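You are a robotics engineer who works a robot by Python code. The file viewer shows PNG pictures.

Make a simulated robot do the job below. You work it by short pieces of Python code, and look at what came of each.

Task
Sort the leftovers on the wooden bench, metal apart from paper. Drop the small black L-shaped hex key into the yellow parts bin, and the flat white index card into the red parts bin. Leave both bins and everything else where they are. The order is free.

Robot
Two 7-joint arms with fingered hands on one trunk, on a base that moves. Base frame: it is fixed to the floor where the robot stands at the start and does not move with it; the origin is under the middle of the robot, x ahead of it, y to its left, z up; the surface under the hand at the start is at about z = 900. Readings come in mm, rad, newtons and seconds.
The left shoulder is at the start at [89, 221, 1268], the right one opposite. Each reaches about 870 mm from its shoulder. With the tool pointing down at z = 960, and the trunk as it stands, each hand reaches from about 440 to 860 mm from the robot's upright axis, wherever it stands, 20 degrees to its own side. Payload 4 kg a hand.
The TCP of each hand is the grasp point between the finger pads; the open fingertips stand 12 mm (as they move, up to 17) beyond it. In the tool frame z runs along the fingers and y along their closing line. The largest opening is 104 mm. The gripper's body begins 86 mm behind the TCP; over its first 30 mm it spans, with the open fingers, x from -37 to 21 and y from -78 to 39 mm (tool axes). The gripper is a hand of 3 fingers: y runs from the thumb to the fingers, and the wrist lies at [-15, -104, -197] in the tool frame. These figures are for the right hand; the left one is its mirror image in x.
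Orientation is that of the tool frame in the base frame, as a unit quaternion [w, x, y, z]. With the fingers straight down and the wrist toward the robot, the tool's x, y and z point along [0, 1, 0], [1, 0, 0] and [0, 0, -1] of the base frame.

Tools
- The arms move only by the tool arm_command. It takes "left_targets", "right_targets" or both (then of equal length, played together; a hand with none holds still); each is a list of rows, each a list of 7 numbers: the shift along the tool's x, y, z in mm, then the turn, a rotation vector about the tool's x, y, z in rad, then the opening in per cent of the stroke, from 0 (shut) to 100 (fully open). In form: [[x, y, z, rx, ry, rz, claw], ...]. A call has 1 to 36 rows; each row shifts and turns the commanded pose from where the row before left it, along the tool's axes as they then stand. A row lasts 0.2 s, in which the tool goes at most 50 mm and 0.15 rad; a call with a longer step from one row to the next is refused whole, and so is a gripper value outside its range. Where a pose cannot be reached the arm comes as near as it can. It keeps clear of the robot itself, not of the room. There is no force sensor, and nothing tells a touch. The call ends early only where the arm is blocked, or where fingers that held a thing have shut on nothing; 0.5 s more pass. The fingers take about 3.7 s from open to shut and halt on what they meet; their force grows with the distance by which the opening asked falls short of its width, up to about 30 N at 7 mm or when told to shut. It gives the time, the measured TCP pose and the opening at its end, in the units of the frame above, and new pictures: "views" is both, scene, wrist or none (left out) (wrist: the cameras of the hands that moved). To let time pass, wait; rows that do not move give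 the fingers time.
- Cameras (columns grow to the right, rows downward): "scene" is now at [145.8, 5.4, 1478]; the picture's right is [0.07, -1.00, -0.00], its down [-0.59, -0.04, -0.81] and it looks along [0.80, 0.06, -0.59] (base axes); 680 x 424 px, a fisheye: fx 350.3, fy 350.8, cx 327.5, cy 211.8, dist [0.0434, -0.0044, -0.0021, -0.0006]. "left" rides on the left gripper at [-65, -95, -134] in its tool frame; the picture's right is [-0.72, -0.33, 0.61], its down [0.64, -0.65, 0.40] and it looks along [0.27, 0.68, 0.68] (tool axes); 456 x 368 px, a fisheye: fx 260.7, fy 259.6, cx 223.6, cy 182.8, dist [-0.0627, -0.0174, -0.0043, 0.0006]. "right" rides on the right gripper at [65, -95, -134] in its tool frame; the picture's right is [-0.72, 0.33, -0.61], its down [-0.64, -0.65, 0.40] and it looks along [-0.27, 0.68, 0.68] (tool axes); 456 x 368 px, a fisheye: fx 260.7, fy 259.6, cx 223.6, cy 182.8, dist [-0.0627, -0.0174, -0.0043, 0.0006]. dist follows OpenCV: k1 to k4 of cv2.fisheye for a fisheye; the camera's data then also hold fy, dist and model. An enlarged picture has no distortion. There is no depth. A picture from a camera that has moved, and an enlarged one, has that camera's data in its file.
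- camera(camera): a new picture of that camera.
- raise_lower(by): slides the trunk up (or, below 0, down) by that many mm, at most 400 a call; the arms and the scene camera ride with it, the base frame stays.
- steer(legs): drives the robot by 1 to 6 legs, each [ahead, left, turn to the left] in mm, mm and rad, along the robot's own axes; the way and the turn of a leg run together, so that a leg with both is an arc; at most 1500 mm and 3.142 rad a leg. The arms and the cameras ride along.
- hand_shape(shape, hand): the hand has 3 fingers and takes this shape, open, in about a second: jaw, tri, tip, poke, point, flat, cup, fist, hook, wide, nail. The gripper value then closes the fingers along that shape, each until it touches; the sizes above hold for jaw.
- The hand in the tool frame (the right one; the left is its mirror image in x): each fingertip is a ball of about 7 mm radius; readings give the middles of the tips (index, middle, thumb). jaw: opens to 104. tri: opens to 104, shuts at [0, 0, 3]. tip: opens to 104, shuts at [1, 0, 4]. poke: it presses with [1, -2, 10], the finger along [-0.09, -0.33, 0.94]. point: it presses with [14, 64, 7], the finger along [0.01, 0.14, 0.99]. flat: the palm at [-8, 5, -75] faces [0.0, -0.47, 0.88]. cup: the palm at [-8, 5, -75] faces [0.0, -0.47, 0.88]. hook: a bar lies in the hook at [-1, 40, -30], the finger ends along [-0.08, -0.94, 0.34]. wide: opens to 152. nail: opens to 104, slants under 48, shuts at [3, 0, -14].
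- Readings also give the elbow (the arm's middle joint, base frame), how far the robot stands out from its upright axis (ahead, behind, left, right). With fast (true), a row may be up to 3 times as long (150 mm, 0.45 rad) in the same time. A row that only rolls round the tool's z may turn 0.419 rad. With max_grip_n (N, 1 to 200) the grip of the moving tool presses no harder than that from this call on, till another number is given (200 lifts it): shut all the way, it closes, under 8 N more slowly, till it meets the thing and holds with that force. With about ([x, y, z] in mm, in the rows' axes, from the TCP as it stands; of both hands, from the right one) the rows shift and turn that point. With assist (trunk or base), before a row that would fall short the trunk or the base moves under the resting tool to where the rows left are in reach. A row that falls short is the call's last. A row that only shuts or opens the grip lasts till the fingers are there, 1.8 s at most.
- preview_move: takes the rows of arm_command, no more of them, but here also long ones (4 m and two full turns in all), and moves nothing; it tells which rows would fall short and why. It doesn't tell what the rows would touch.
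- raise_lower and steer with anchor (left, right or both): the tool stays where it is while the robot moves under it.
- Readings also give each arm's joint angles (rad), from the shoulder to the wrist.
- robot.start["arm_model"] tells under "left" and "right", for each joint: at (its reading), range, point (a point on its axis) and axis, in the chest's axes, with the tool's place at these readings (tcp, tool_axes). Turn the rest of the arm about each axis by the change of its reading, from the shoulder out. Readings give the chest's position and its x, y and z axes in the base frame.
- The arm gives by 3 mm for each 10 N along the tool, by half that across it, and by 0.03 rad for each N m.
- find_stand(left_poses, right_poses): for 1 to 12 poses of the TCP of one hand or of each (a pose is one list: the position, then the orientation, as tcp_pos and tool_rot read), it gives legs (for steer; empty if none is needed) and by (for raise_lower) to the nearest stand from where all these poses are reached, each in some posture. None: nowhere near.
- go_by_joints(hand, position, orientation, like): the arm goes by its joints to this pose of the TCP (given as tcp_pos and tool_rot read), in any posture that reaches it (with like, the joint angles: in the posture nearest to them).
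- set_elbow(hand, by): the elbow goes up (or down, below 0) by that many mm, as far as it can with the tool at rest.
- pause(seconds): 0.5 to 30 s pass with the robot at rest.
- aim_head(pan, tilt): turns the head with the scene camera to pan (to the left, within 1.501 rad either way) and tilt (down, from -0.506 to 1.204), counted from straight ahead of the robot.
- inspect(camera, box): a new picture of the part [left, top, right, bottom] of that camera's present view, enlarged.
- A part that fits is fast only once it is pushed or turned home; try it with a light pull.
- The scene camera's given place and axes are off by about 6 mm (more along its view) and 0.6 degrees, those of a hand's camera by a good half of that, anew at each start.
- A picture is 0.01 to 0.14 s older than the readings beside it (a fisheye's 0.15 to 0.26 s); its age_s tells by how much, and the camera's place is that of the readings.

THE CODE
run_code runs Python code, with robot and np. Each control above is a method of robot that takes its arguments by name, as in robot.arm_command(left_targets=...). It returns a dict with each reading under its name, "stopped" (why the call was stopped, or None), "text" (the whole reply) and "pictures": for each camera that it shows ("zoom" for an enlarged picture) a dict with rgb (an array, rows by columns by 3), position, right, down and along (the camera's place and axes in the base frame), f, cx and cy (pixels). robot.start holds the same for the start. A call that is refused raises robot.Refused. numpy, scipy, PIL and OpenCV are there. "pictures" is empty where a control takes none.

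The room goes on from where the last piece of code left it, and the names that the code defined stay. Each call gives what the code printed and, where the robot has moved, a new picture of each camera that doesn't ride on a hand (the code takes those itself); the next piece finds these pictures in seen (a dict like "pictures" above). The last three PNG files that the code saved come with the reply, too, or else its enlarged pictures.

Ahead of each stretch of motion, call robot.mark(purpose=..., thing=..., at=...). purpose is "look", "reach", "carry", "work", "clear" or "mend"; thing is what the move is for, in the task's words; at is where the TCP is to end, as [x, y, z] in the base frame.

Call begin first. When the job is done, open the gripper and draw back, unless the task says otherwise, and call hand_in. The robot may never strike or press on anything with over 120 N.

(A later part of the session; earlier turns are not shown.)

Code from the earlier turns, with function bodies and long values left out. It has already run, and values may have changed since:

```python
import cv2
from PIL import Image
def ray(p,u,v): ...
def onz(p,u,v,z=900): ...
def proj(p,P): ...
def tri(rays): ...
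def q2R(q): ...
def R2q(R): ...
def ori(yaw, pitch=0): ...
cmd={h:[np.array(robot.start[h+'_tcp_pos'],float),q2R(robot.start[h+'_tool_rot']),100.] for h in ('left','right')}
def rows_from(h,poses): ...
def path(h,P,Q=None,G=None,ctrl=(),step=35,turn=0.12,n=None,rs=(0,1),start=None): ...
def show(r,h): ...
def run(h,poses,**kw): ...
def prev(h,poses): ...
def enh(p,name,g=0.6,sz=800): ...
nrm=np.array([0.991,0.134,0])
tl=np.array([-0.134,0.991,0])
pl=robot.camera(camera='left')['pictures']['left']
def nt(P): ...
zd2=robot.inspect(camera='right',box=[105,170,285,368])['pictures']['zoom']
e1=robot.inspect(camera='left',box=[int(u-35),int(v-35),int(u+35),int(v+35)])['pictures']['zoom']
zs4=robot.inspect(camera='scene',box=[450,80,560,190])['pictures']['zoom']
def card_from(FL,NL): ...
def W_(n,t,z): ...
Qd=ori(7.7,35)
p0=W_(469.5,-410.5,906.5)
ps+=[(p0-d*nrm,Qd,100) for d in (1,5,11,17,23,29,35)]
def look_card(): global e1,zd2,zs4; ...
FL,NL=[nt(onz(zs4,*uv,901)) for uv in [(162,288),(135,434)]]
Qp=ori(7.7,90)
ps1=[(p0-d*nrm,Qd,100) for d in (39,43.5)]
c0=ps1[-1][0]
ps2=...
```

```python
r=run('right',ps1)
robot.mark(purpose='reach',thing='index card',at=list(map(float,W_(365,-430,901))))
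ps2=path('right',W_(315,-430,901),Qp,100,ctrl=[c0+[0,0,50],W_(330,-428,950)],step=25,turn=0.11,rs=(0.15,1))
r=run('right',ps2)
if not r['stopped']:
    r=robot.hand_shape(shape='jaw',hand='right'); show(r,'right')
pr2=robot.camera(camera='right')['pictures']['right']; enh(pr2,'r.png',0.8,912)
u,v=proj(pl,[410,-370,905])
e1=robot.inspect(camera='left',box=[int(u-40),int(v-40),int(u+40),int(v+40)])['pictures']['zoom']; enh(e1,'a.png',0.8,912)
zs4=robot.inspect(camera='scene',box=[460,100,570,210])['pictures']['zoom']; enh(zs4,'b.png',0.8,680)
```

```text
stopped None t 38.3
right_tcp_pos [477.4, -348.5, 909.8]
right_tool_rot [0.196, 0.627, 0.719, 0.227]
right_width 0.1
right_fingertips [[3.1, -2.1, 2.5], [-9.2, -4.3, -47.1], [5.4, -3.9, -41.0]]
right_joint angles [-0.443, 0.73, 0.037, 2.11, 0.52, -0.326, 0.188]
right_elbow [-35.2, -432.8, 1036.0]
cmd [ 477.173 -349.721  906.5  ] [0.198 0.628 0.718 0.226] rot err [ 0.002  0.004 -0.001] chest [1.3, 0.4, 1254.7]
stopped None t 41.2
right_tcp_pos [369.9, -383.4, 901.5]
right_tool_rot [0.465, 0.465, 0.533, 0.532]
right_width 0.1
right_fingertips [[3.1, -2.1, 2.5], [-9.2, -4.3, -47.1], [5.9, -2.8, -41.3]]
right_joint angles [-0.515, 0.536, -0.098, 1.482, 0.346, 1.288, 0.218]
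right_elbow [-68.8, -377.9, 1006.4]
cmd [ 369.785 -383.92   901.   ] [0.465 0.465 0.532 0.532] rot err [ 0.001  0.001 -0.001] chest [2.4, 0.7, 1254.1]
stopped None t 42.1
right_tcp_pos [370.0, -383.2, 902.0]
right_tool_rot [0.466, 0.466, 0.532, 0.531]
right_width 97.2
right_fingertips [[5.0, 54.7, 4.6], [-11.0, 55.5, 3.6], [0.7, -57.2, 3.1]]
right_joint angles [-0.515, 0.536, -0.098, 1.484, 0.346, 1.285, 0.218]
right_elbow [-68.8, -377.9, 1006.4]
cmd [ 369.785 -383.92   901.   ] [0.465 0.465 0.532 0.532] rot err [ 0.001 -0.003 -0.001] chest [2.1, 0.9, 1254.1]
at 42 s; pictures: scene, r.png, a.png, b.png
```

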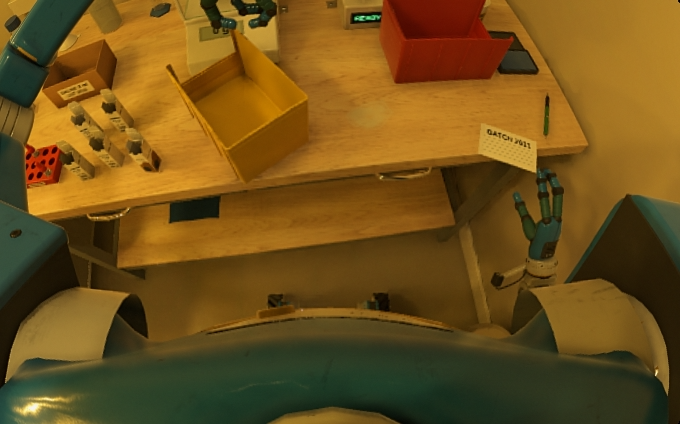

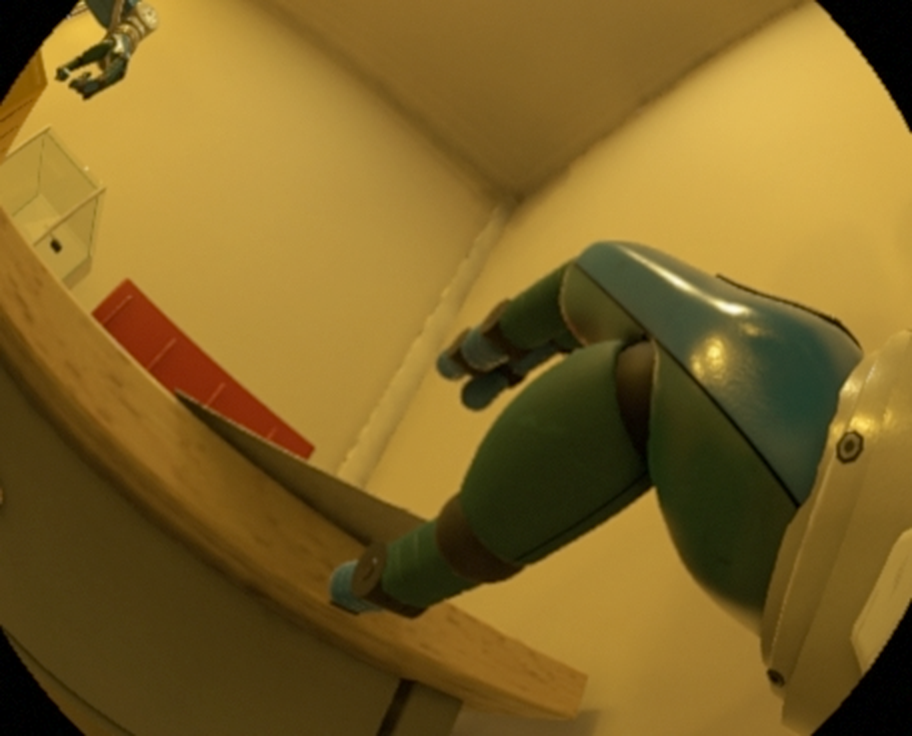

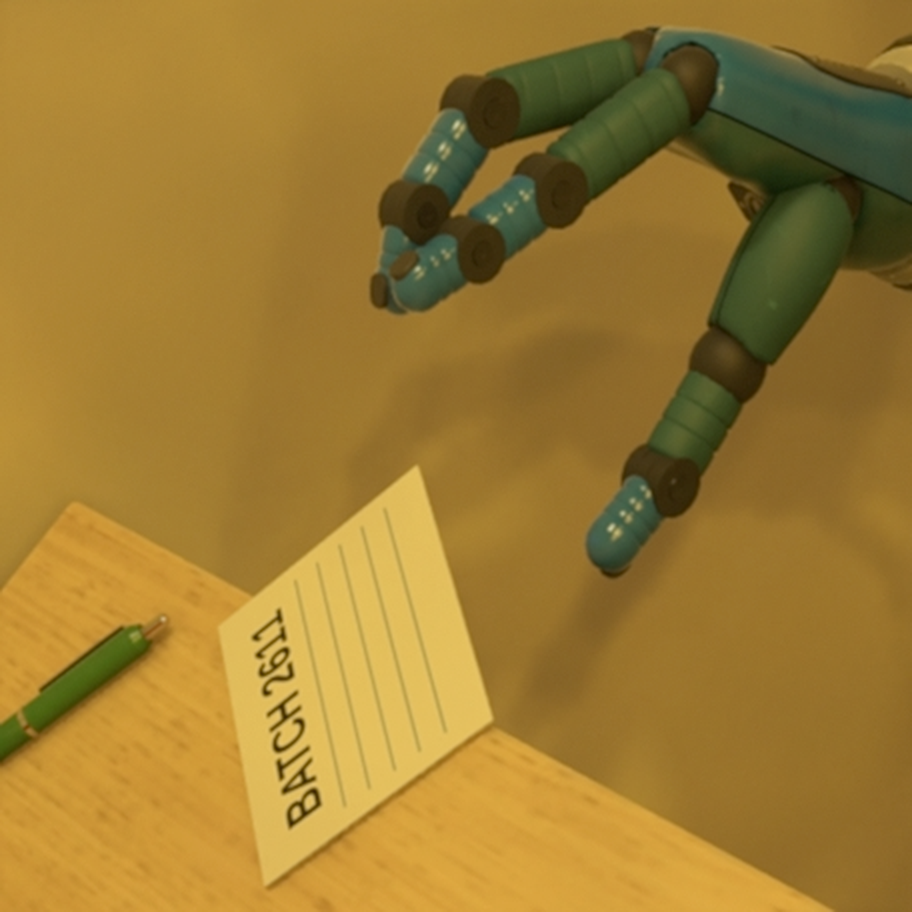

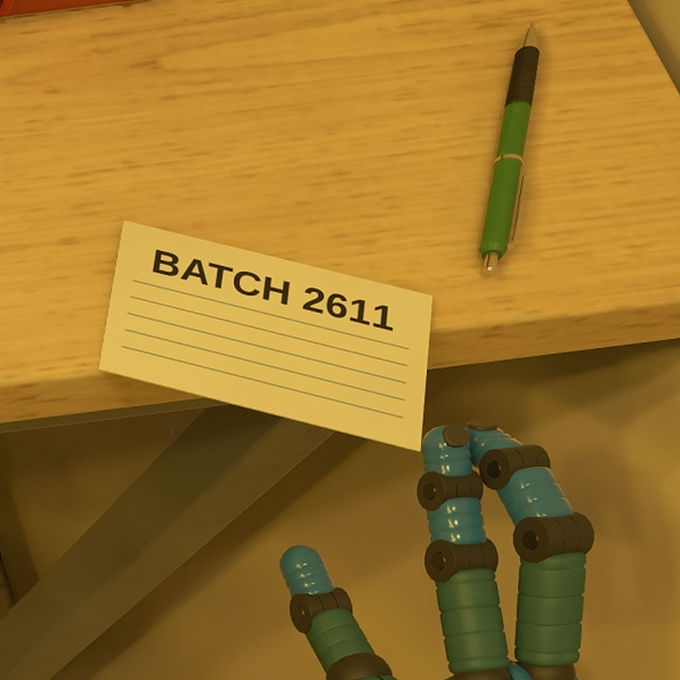

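```python
P=np.array(r['right_tcp_pos']);Q=q2R(r['right_tool_rot'])
for t in r['right_fingertips']:
    W=P+Q.apply(t);print('read',nt(W),W[2])
for n,a_,b_ in [('NR',(416,465),(420,451)),('NL',(493,720),(98,368)),('FL',(267,887),(123,220)),('FR',(218,627),(433,295)),('thumb',(611,546),(299,564)),('index',(417,286),(444,448))]:
    X,e=tri([ray(e1,a_[0]/2,a_[1]/2),ray(zs4,*b_)]); print(n,nt(X),X[2],e)
print('edge',nt(onz(zs4,0,385,899)),nt(onz(zs4,680,299,899)),nt(onz(e1,250/2,595/2,899)),nt(onz(e1,828/2,910/2,899)))
print('edgeR',nt(onz(pr2,100/2,322/2,899)),nt(onz(pr2,585/2,675/2,899)))
```

```text
read [ 319.996 -424.295] 956.6903887432866
read [ 318.945 -440.292] 957.5063741810493
read [ 318.363 -428.694] 844.7961067630545
NR [ 341.423 -456.841] 899.2670759512448 [np.float64(4.137289383760852), np.float64(4.137289383760818)]
NL [ 395.149 -342.251] 899.0660081310625 [np.float64(4.0321505424515), np.float64(4.032150542451292)]
FL [ 463.295 -374.046] 898.6391845086014 [np.float64(3.8084627984649084), np.float64(3.8084627984649955)]
FR [ 409.942 -489.095] 898.7725842898474 [np.float64(3.703365043922399), np.float64(3.7033650439223265)]
thumb [ 318.645 -427.819] 849.2135236745371 [np.float64(4.262539896259281), np.float64(4.262539896259313)]
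index [ 320.612 -425.741] 948.8545292160214 [np.float64(4.59783415623008), np.float64(4.597834156229995)]
edge [ 389.315 -297.406] [ 390.736 -584.465] [ 398.223 -492.418] [ 398.345 -205.767]
edgeR [ 394.3   -290.848] [ 403.104 -645.661]
at 42 s; pictures: none, as the robot has not moved
```

```python
pg=W_(364,-432,901.5)
ps=path('right',pg,Qp,40,n=10)
ps+=[(pg,Qp,15),(pg,Qp,0)]
r=run('right',ps,max_grip_n=10)
u,v=proj(pl,[430,-375,905])
e1=robot.inspect(camera='left',box=[int(u-35),int(v-35),int(u+35),int(v+35)])['pictures']['zoom']
zd2=robot.inspect(camera='right',box=[125,160,285,320])['pictures']['zoom']
zs4=robot.inspect(camera='scene',box=[460,100,570,210])['pictures']['zoom']
```

```text
stopped None t 46.9
right_tcp_pos [418.8, -378.2, 903.7]
right_tool_rot [0.466, 0.466, 0.532, 0.531]
right_width 0.0
right_fingertips [[5.1, 3.2, 3.7], [-10.4, 4.7, 3.2], [0.6, -9.1, 3.2]]
right_joint angles [-0.4, 0.524, -0.106, 1.433, 0.346, 1.22, 0.213]
right_elbow [-32.8, -376.6, 988.9]
cmd [ 418.612 -379.336  901.5  ] [0.465 0.465 0.532 0.532] rot err [ 0.001 -0.003 -0.001] chest [2.3, 0.9, 1254.1]
at 47 s; pictures: scene, 114_zoom.png, 115_zoom.png, 116_zoom.png
```

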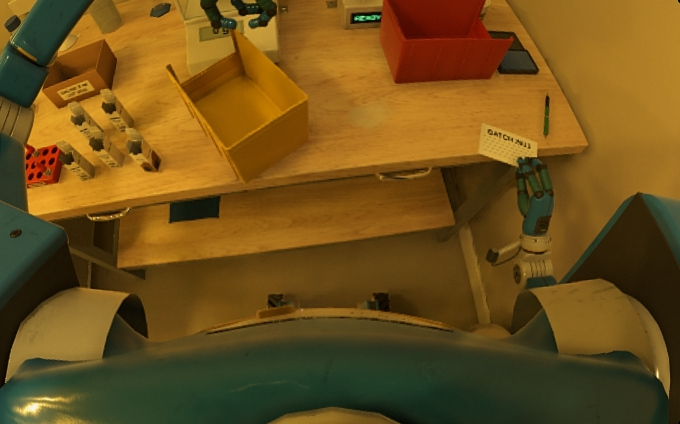

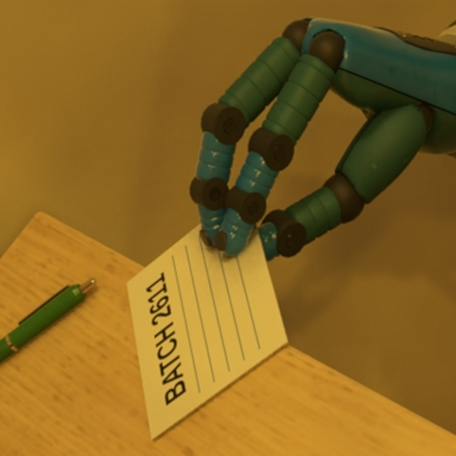

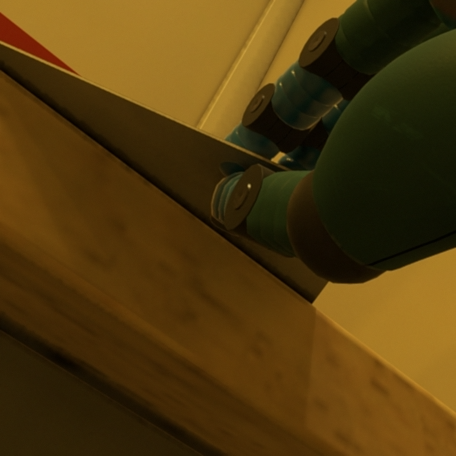

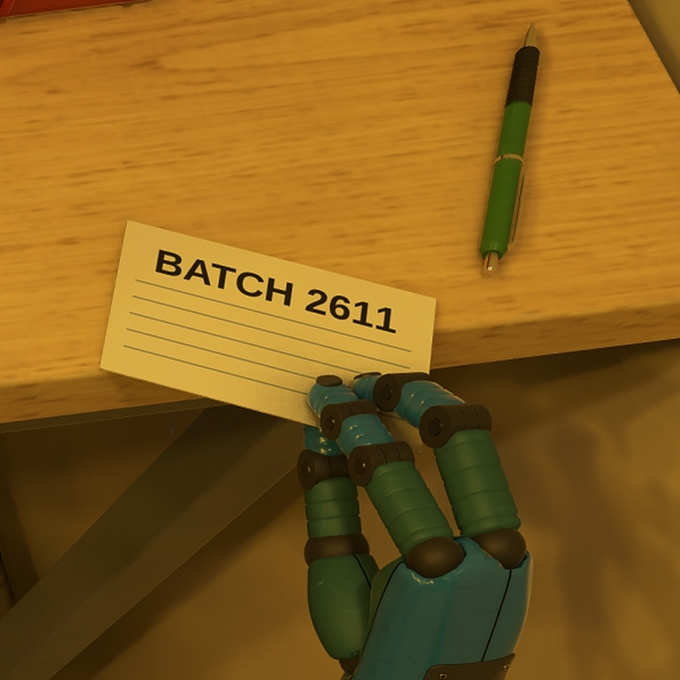

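```python
robot.mark(purpose='carry',thing='index card',at=[660,-280,1015])
ps=[(pg+[0,0,dz],Qp,0) for dz in (3,9,17,26)]
r=run('right',ps)
u,v=proj(pl,[430,-375,925])
e1=robot.inspect(camera='left',box=[int(u-35),int(v-35),int(u+35),int(v+35)])['pictures']['zoom']
zd2=robot.inspect(camera='right',box=[125,160,285,320])['pictures']['zoom']
zs4=robot.inspect(camera='scene',box=[460,100,570,210])['pictures']['zoom']
```

```text
stopped None t 48.3
right_tcp_pos [418.2, -378.9, 930.0]
right_tool_rot [0.466, 0.467, 0.532, 0.531]
right_width 0.0
right_fingertips [[5.1, 3.2, 3.7], [-10.3, 5.0, 3.7], [0.6, -9.1, 3.2]]
right_joint angles [-0.447, 0.545, -0.079, 1.548, 0.363, 1.148, 0.206]
right_elbow [-45.2, -381.4, 998.6]
cmd [ 418.612 -379.336  927.5  ] [0.465 0.465 0.532 0.532] rot err [ 0.002 -0.004  0.   ] chest [2.3, 0.9, 1254.1]
at 48 s; pictures: scene, 119_zoom.png, 120_zoom.png, 121_zoom.png
```

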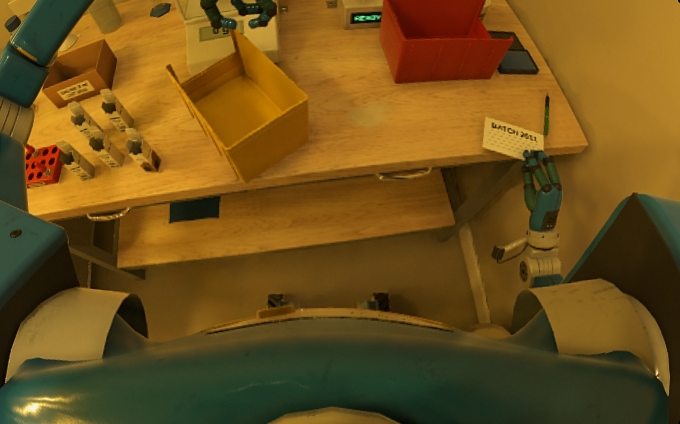

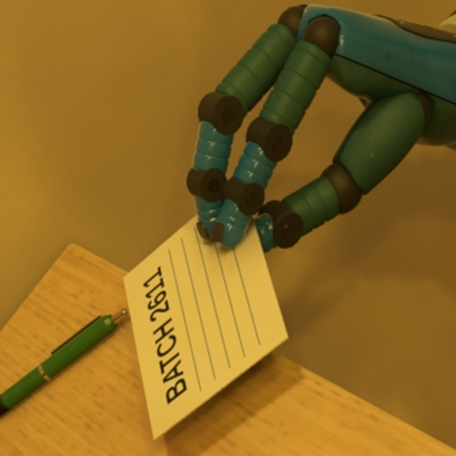

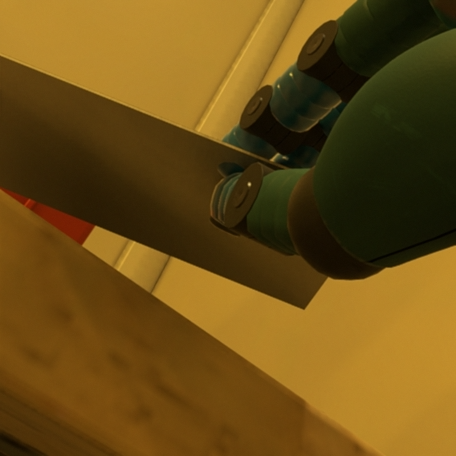

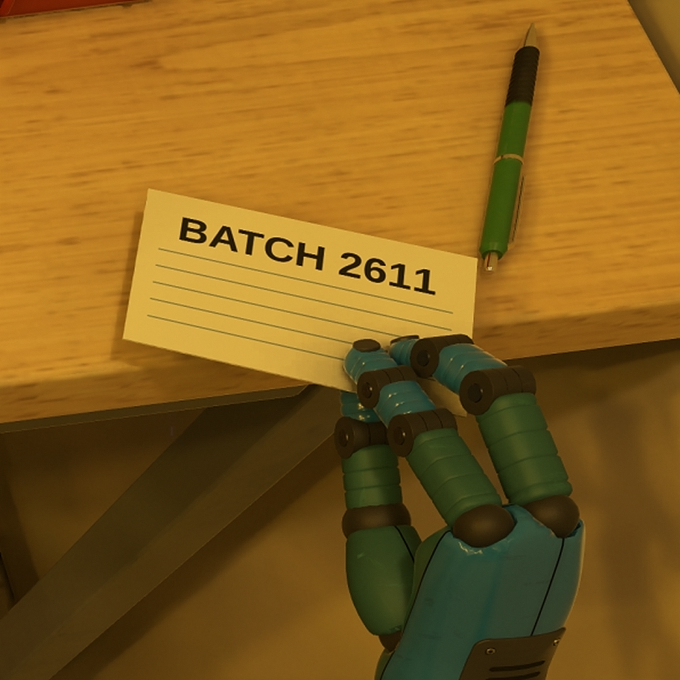

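```python
Qb=ori(7.7,28)
ps=path('right',W_(640,-342,1036),Qb,0,ctrl=[W_(375,-428,1130),W_(600,-342,1200)],step=27,turn=0.1,rs=(0.05,0.95))
cardpts=[[-25,0,-22],[90,0,31],[58,0,99],[-57,0,46]]
cardall=[np.array(cardpts[i])*s+np.array(cardpts[i-1])*(1-s) for i in range(4) for s in np.linspace(0,1,8)]
handpts=[([0,-28,-18],10),([0,-40,-40],10),([0,-45,-65],14),([0,-60,-110],22),([65,-95,-134],25),([-15,-104,-197],55),([-15,-70,-150],42)]
def dbox(X,lo,hi):
    x=np.array([*nt(X),X[2]]); return np.linalg.norm(np.maximum(0,np.maximum(np.array(lo)-x,x-np.array(hi))))
boxes=[([390,-650,750],[1000,800,901]),([573,-450,900],[580,-214,1023]),([711,-450,900],[717,-214,1023]),([573,-228,900],[717,-214,1023])]
for P,Q,G in ps:
    print(nt(P).round(),round(P[2]),round(min(dbox(P+Q.apply(k),*b) for k in cardall for b in boxes)),round(min(dbox(P+Q.apply(k),*b)-rad for k,rad in handpts for b in boxes)))
pv=prev('right',ps)
```

```text
[ 365. -432.] 944 43 35
[ 368. -430.] 963 60 43
[ 373. -429.] 984 77 57
[ 381. -426.] 1006 94 75
[ 391. -422.] 1028 85 95
[ 404. -417.] 1050 73 114
[ 420. -411.] 1070 61 134
[ 438. -405.] 1088 52 154
[ 458. -397.] 1103 46 146
[ 480. -389.] 1115 44 134
[ 502. -382.] 1123 46 123
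[ 525. -374.] 1127 50 112
[ 546. -367.] 1127 56 101
[ 566. -360.] 1123 61 91
[ 584. -355.] 1115 64 80
[ 600. -350.] 1105 51 69
[ 613. -347.] 1092 42 58
[ 623. -344.] 1078 36 47
[ 631. -343.] 1063 28 36
[ 636. -342.] 1049 24 27
[ 640. -342.] 1036 24 20
every row is in reach
right fingertips at the last pose, as now bent (base frame): [[683.0, -246.0, 1037.0], [687.0, -262.0, 1039.0], [673.0, -254.0, 1032.0]]
at 48 s; pictures: scene
```

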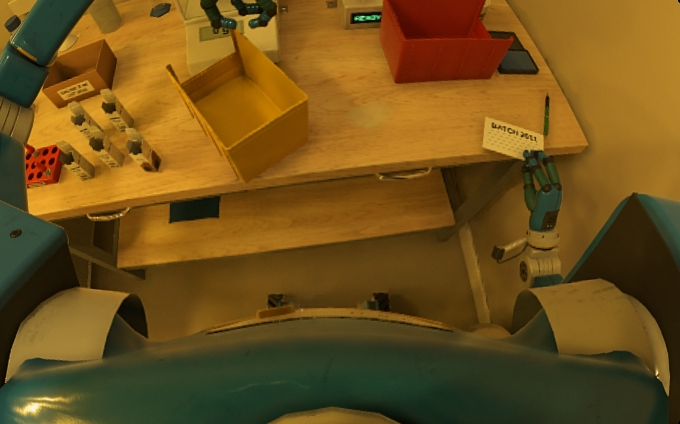

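```python
robot.mark(purpose='carry',thing='index card',at=list(map(float,ps[-1][0])))
r=run('right',ps,views='wrist')
enh(r['pictures']['right'],'r.png',0.8,912)
```

```text
stopped None t 52.9
right_tcp_pos [680.0, -251.6, 1038.2]
right_tool_rot [0.16, 0.639, 0.73, 0.182]
right_width 0.0
right_fingertips [[5.1, 3.2, 3.7], [-10.1, 3.5, 3.7], [0.6, -9.0, 3.1]]
right_joint angles [0.391, 0.529, -0.07, 1.854, 0.405, -1.025, 0.227]
right_elbow [226.5, -374.7, 1015.9]
cmd [ 680.068 -253.162 1036.   ] [0.159 0.638 0.731 0.182] rot err [-0.001 -0.002  0.001] chest [4.1, 0.3, 1254.4]
at 53 s; pictures: scene, r.png
```

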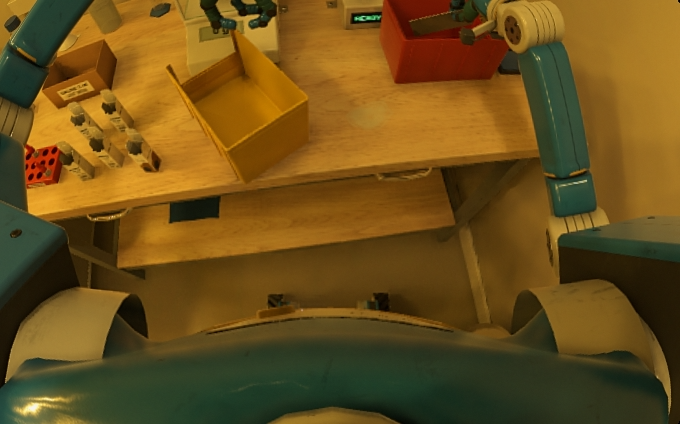

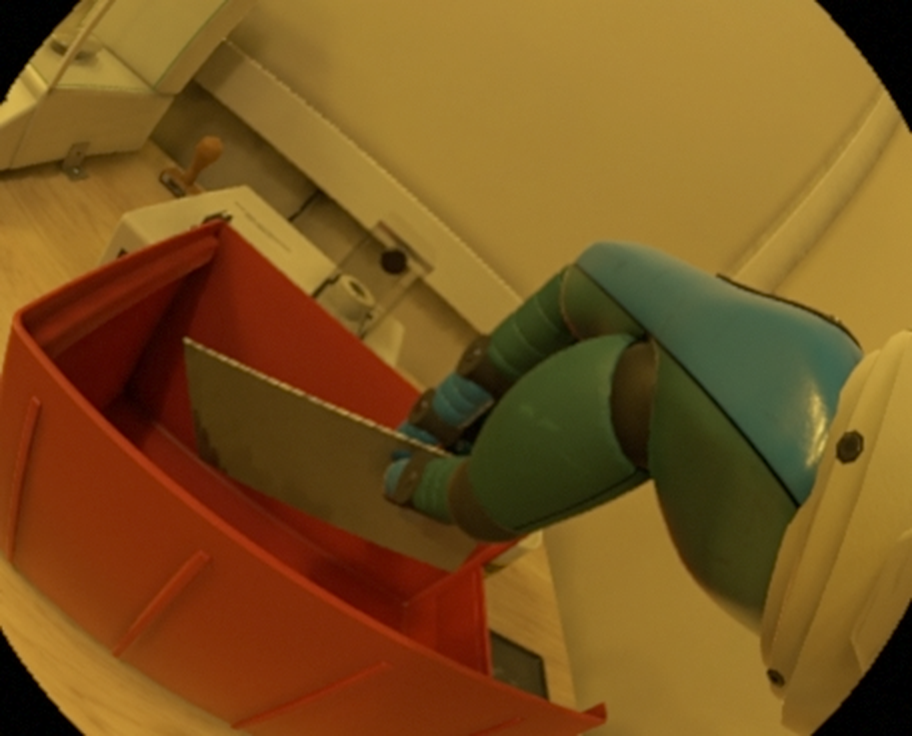

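```python
robot.mark(purpose='clear',thing='index card',at=[640,-262,1160])
c0=cmd['right'][0]
r=run('right',[(c0,Qb,30)],views='wrist')
enh(r['pictures']['right'],'r.png',0.8,912)
```

```text
stopped None t 54.8
right_tcp_pos [679.1, -252.7, 1038.8]
right_tool_rot [0.16, 0.639, 0.73, 0.182]
right_width 30.8
right_fingertips [[5.8, 22.9, 3.7], [-10.9, 23.2, 3.7], [0.5, -24.4, 3.7]]
right_joint angles [0.389, 0.532, -0.066, 1.855, 0.41, -1.025, 0.225]
right_elbow [222.4, -373.6, 1013.3]
cmd [ 680.068 -253.162 1036.   ] [0.159 0.638 0.731 0.182] rot err [-0.001 -0.002  0.001] chest [4.0, 0.3, 1254.4]
at 55 s; pictures: scene, r.png
```

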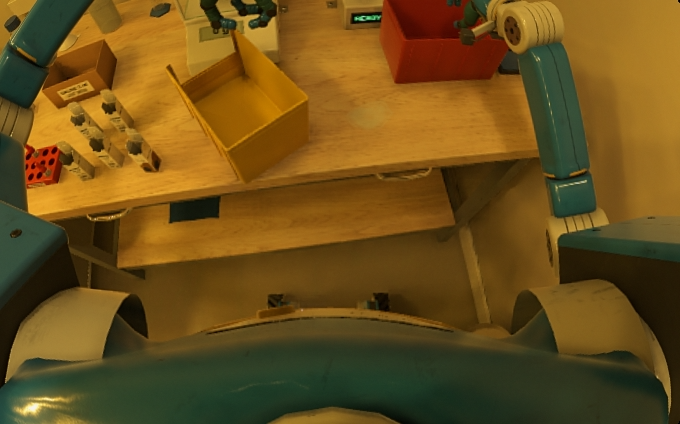

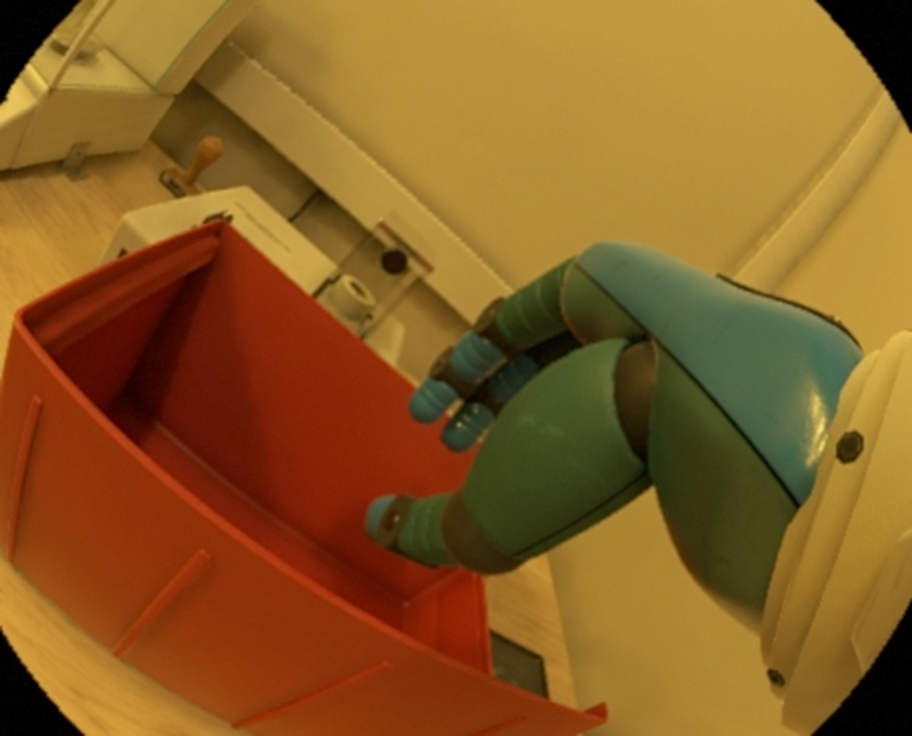

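```python
robot.mark(purpose='clear',thing='index card',at=[685,-253,1150])
ps=path('right',[685,-253,1150],ori(7.7,0),45,step=30,turn=0.1)
r=run('right',ps,views='wrist')
enh(r['pictures']['right'],'r.png',0.8,912)
pl=robot.camera(camera='left')['pictures']['left']
a=robot.inspect(camera='left',box=[370,0,456,150])['pictures']['zoom']; enh(a,'a.png',0.7); zback=a
```

```text
stopped None t 56.5
right_tcp_pos [681.7, -253.7, 1153.9]
right_tool_rot [0.0, 0.658, 0.753, 0.0]
right_width 44.8
right_fingertips [[7.3, 29.1, 4.2], [-10.5, 30.0, 4.2], [-0.3, -30.3, 2.4]]
right_joint angles [0.934, 0.637, -0.11, 1.534, 0.679, -1.712, 0.225]
right_elbow [349.6, -365.9, 1146.4]
cmd [ 685. -253. 1150.] [-0.     0.658  0.753 -0.   ] rot err [-0. -0. -0.] chest [4.5, 0.4, 1254.4]
at 56 s; pictures: scene, r.png, a.png
```

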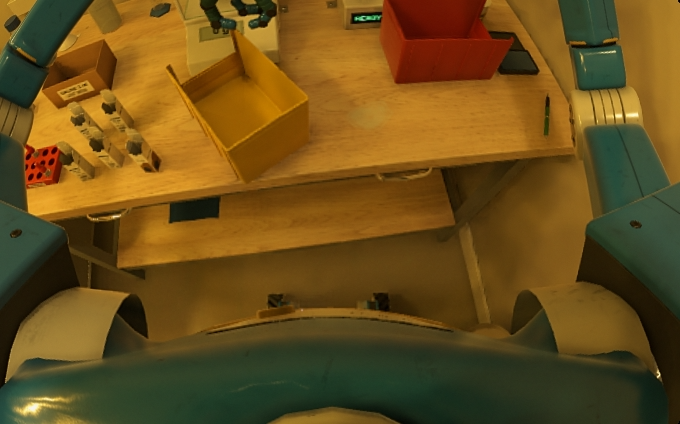

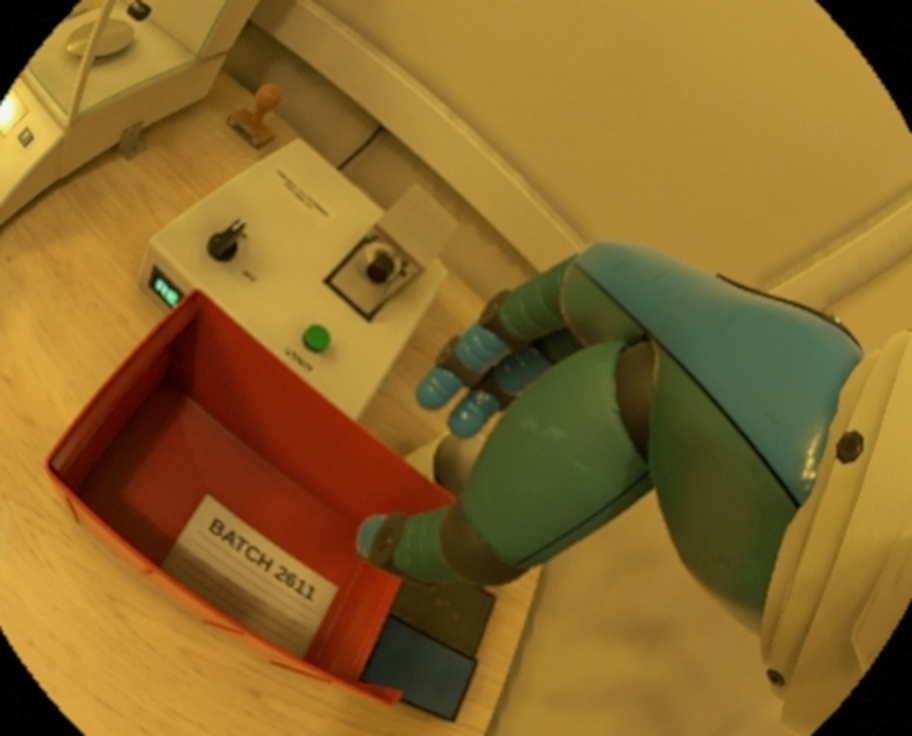

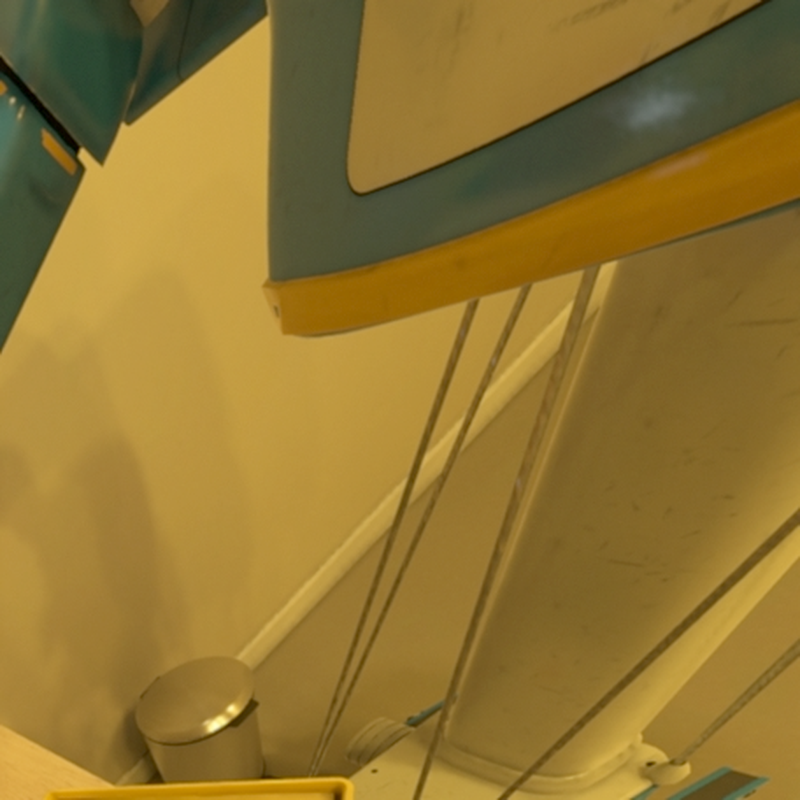

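```python
print([onz(zback,u*456/800,v*456/800,0) for u,v in [(590,310),(520,500),(450,680),(800,640),(700,740)]])
for X in ([-600,0,0],[-1000,0,0],[-1000,300,0],[-600,300,0],[-1000,-200,0]): print(X,proj(pl,X))
for i,bx in enumerate([[446,60,456,200],[446,100,456,260]]):
    try:
        a=robot.inspect(camera='left',box=bx)['pictures']['zoom']; enh(a,f'a{i}.png',0.7)
        print([onz(a,u,v,0).round() for u,v in [(455,0),(455,228),(455,455)]])
    except Exception as e: print(e)
```

```text
[array([-1543.585,  -892.784,     0.   ]), array([-944.028, -564.909,    0.   ]), array([-449.258, -300.941,    0.   ]), array([-671.212,   12.335,    0.   ]), array([-458.493,   57.351,    0.   ])]
[-600, 0, 0] [475.104 123.496]
[-1000, 0, 0] [483.067  92.295]
[-1000, 300, 0] [501.155 119.959]
[-600, 300, 0] [498.2   155.746]
[-1000, -200, 0] [467.298  75.837]
[array([-2522., -1235.,     0.]), array([-1057.,  -249.,     0.]), array([-260.,  287.,    0.])]
[array([-684.,  -49.,    0.]), array([-306.,  212.,    0.]), array([-10., 416.,   0.])]
at 56 s; pictures: a0.png, a1.png
```

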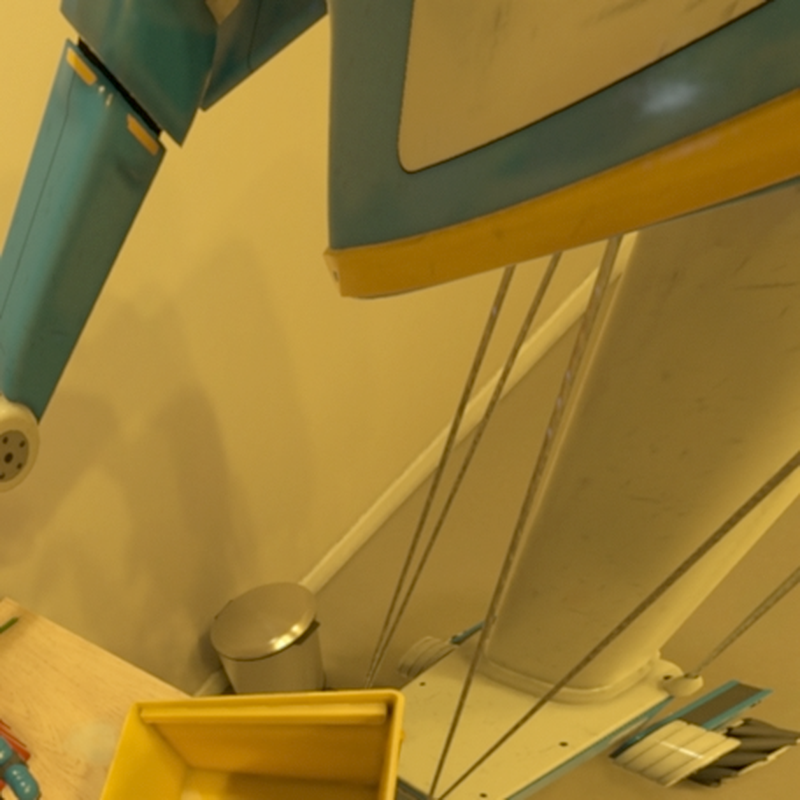

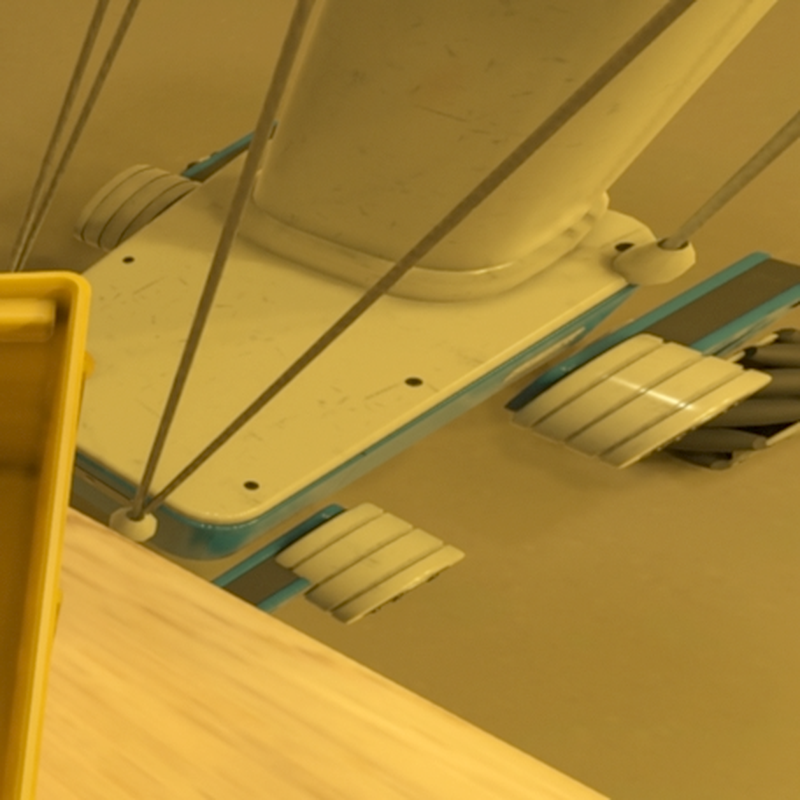

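```python
robot.mark(purpose='mend',thing='hex key',at=[-10,120,1100])
r=robot.steer(legs=[[-550,0,0]])
print(r['text'])
sc=r['pictures']['scene']
a=robot.inspect(camera='scene',box=[190,90,470,320])['pictures']['zoom']; enh(a,'a.png',0.7,900)
```

```text
time: 59.8
left_tcp_pos: [-23.0, 120.1, 1100.4]
left_tool_rot: [0.001, 1.0, -0.019, -0.002]
left_width: 16.1
left_shape: nail
left_fingertips: [[-2.4, 15.9, -13.1], [7.9, -3.9, -47.5], [-2.9, -16.0, -15.5]]
left_joint angles: [0.991, 0.93, -0.632, 1.7, 1.796, -1.449, -0.73]
left_elbow: [-233.8, 429.6, 1194.8]
right_tcp_pos: [121.7, -254.6, 1152.7]
right_tool_rot: [0.0, 0.661, 0.751, 0.0]
right_width: 44.9
right_shape: jaw
right_fingertips: [[7.3, 29.1, 4.2], [-10.5, 30.0, 4.2], [-0.3, -30.3, 2.4]]
right_joint angles: [0.934, 0.635, -0.11, 1.534, 0.677, -1.71, 0.225]
right_elbow: [-219.1, -365.7, 1144.3]
trunk travel left (down, up): [-671.0, 269.0]
robot x, y, heading: [-564.2, 2.8, -0.004]
stands out: [751.0, 306.0, 507.0, 442.0]
chest position: [-556.9, 1.6, 1255.2]
chest axes: [[1.0, -0.0063, -0.004], [0.0063, 1.0, 0.0], [0.004, 0.0, 1.0]]
head pan, tilt: [-0.002, 1.201]
at 60 s; pictures: scene, a.png
```

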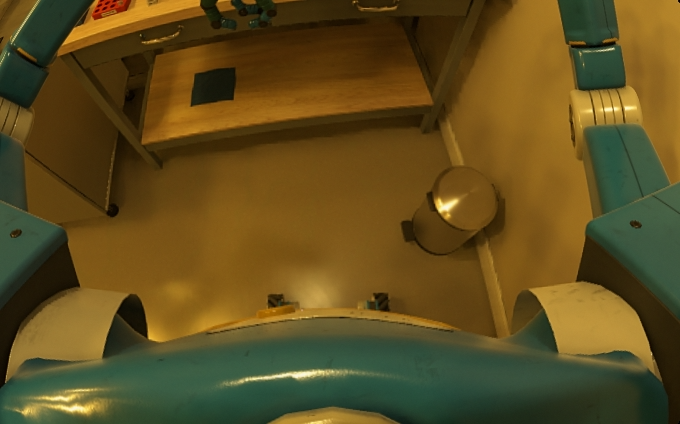

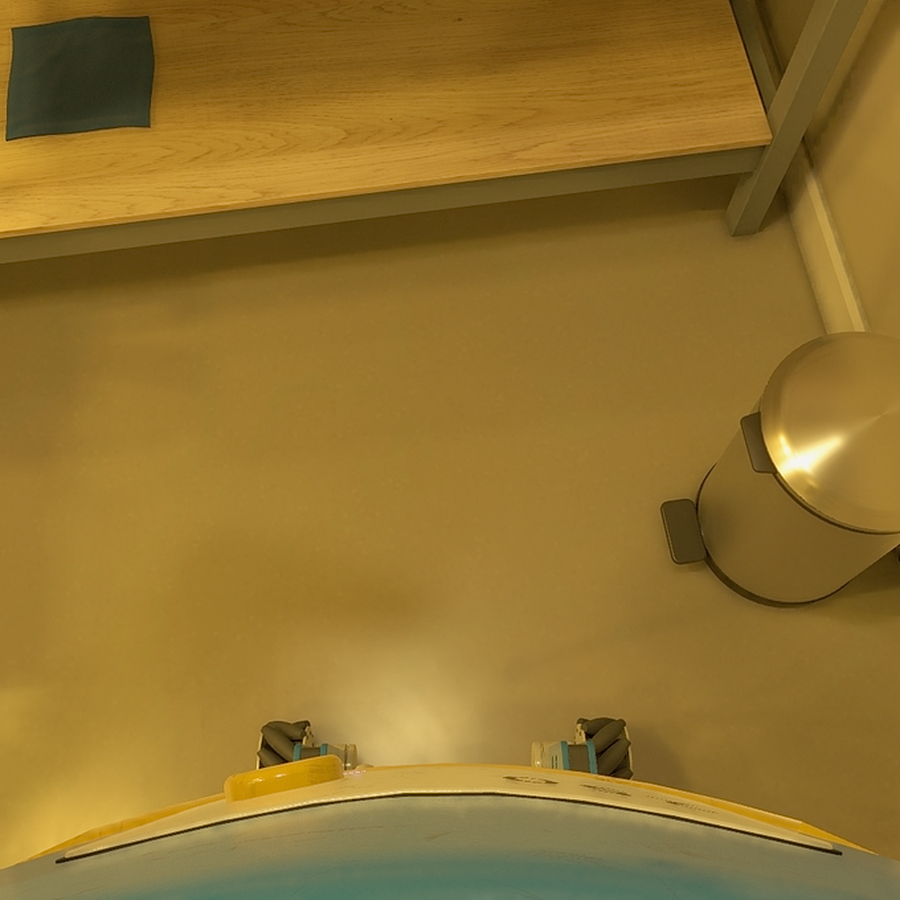

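```python
pl=robot.camera(camera='left')['pictures']['left']; enh(pl,'l.png',0.7,912)
pr=robot.camera(camera='right')['pictures']['right']; enh(pr,'r.png',0.7,912)
a=robot.inspect(camera='scene',box=[20,50,250,330])['pictures']['zoom']; enh(a,'a.png',0.6,900)
```

```text
at 60 s; pictures: l.png, r.png, a.png
```

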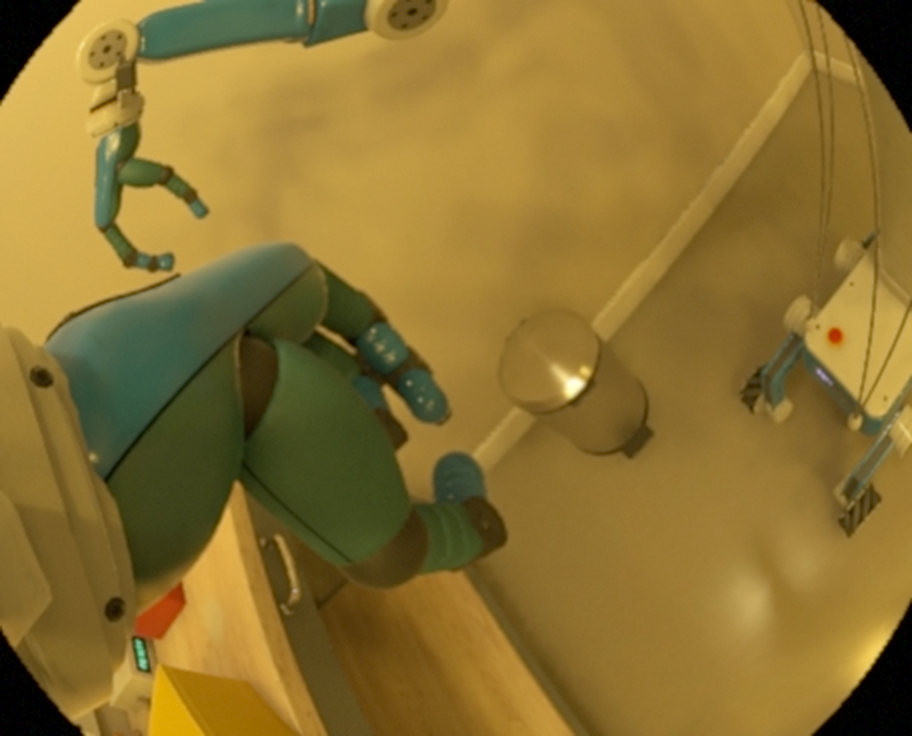

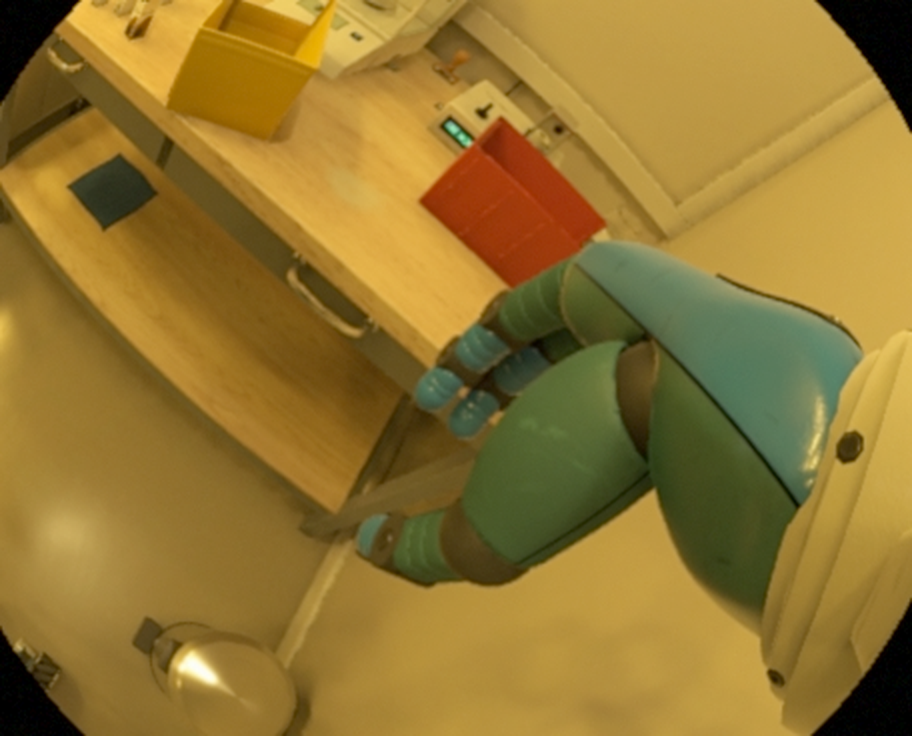

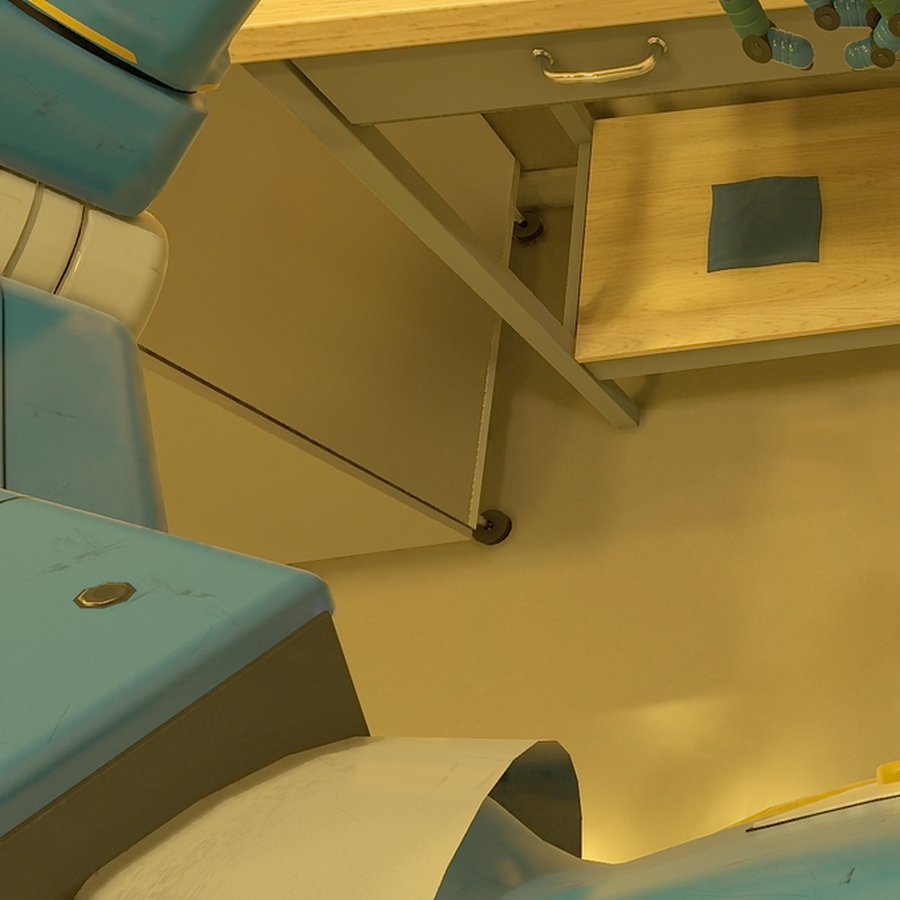

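```python
import os,glob
print(sorted(os.listdir('.'))[:70])
A_=np.array(Image.open('011_zoom.png').convert('RGB')); B_=np.array(Image.open('044_zoom.png').convert('RGB'))
ga,gb=[cv2.cvtColor(x,cv2.COLOR_RGB2GRAY) for x in (A_,B_)]
pts=np.array([(604,314),(305,490),(378,34),(598,456),(350,615),(277,485),(236,398),(325,590),(459,17),(520,146),(575,138),(15,490),(220,650),(640,400),(150,500),(560,550)],np.float32).reshape(-1,1,2)
p2,st,er=cv2.calcOpticalFlowPyrLK(ga,gb,pts,None,winSize=(25,25),maxLevel=1)
for a_,b_ in zip(pts[:,0],p2[:,0]): print(a_,b_-a_)
```

```text
['.link', '.mark', '.new', '.shown', 'a.png', 'a0.png', 'a1.png', 'b.png', 'c.png', 'l.png', 'now.json', 'pics', 'printed.txt', 'r.png', 't0.png', 't1.png', 't2.png', 'u0.png', 'u1.png', 'u2.png']
Traceback (most recent call last):
  File "code49", line 4, in <module>
    A_=np.array(Image.open('011_zoom.png').convert('RGB')); B_=np.array(Image.open('044_zoom.png').convert('RGB'))
                ~~~~~~~~~~^^^^^^^^^^^^^^^^
FileNotFoundError: [Errno 2] No such file or directory: '011_zoom.png'
at 60 s; pictures: none, as the robot has not moved
```

```python
print(sorted(os.listdir('pics'))[:60])
A_=np.array(Image.open('pics/011_zoom.png').convert('RGB')); B_=np.array(Image.open('pics/044_zoom.png').convert('RGB'))
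ga,gb=[cv2.cvtColor(x,cv2.COLOR_RGB2GRAY) for x in (A_,B_)]
pts=np.array([(604,314),(305,490),(378,34),(598,456),(350,615),(277,485),(236,398),(325,590),(459,17),(520,146),(575,138),(15,490),(220,650),(640,400),(150,500),(560,550)],np.float32).reshape(-1,1,2)
p2,st,er=cv2.calcOpticalFlowPyrLK(ga,gb,pts,None,winSize=(25,25),maxLevel=1)
for a_,b_ in zip(pts[:,0],p2[:,0]): print(a_,b_-a_)
```

```text
['000_left.json', '000_left.png', '000_right.json', '000_right.png', '000_scene.json', '000_scene.png', '001_scene.json', '001_scene.png', '002_zoom.json', '002_zoom.png', '003_zoom.json', '003_zoom.png', '004_zoom.json', '004_zoom.png', '005_right.json', '005_right.png', '006_left.json', '006_left.png', '007_zoom.json', '007_zoom.png', '008_zoom.json', '008_zoom.png', '009_zoom.json', '009_zoom.png', '010_zoom.json', '010_zoom.png', '011_zoom.json', '011_zoom.png', '012_zoom.json', '012_zoom.png', '015_scene.json', '015_scene.png', '017_left.json', '017_left.png', '018_scene.json', '018_scene.png', '019_zoom.json', '019_zoom.png', '020_zoom.json', '020_zoom.png', '021_zoom.json', '021_zoom.png', '022_zoom.json', '022_zoom.png', '024_zoom.json', '024_zoom.png', '025_zoom.json', '025_zoom.png', '026_scene.json', '026_scene.png', '027_zoom.json', '027_zoom.png', '028_zoom.json', '028_zoom.png', '030_zoom.json', '030_zoom.png', '031_zoom.json', '031_zoom.png', '032_scene.json', '032_scene.png']
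[604. 314.] [ 0.708 -0.473]
[305. 490.] [ 1.202 -1.109]
[378.  34.] [ 1.123 -0.218]
[598. 456.] [ 1.116 -0.596]
[350. 615.] [-2.831 -7.02 ]
[277. 485.] [3.401 5.812]
[236. 398.] [1.394 0.998]
[325. 590.] [1.391 0.743]
[459.  17.] [ 0.701 -0.702]
[520. 146.] [ 0.464 -0.752]
[575. 138.] [-21.604 -19.998]
[ 15. 490.] [ 0.733 -1.17 ]
[220. 650.] [ 0.031 -0.919]
[640. 400.] [ 0.935 -0.727]
[150. 500.] [545.617  29.98 ]
[560. 550.] [-69.15    2.815]
at 60 s; pictures: none, as the robot has not moved
```

```python
a=robot.inspect(camera='left',box=[360,140,456,275])['pictures']['zoom']; enh(a,'a.png',0.6,900)
a=robot.inspect(camera='left',box=[300,20,440,180])['pictures']['zoom']; enh(a,'b.png',0.6,900)
a=robot.inspect(camera='right',box=[0,90,190,300])['pictures']['zoom']; enh(a,'c.png',0.6,900)
```

```text
at 60 s; pictures: a.png, b.png, c.png
```

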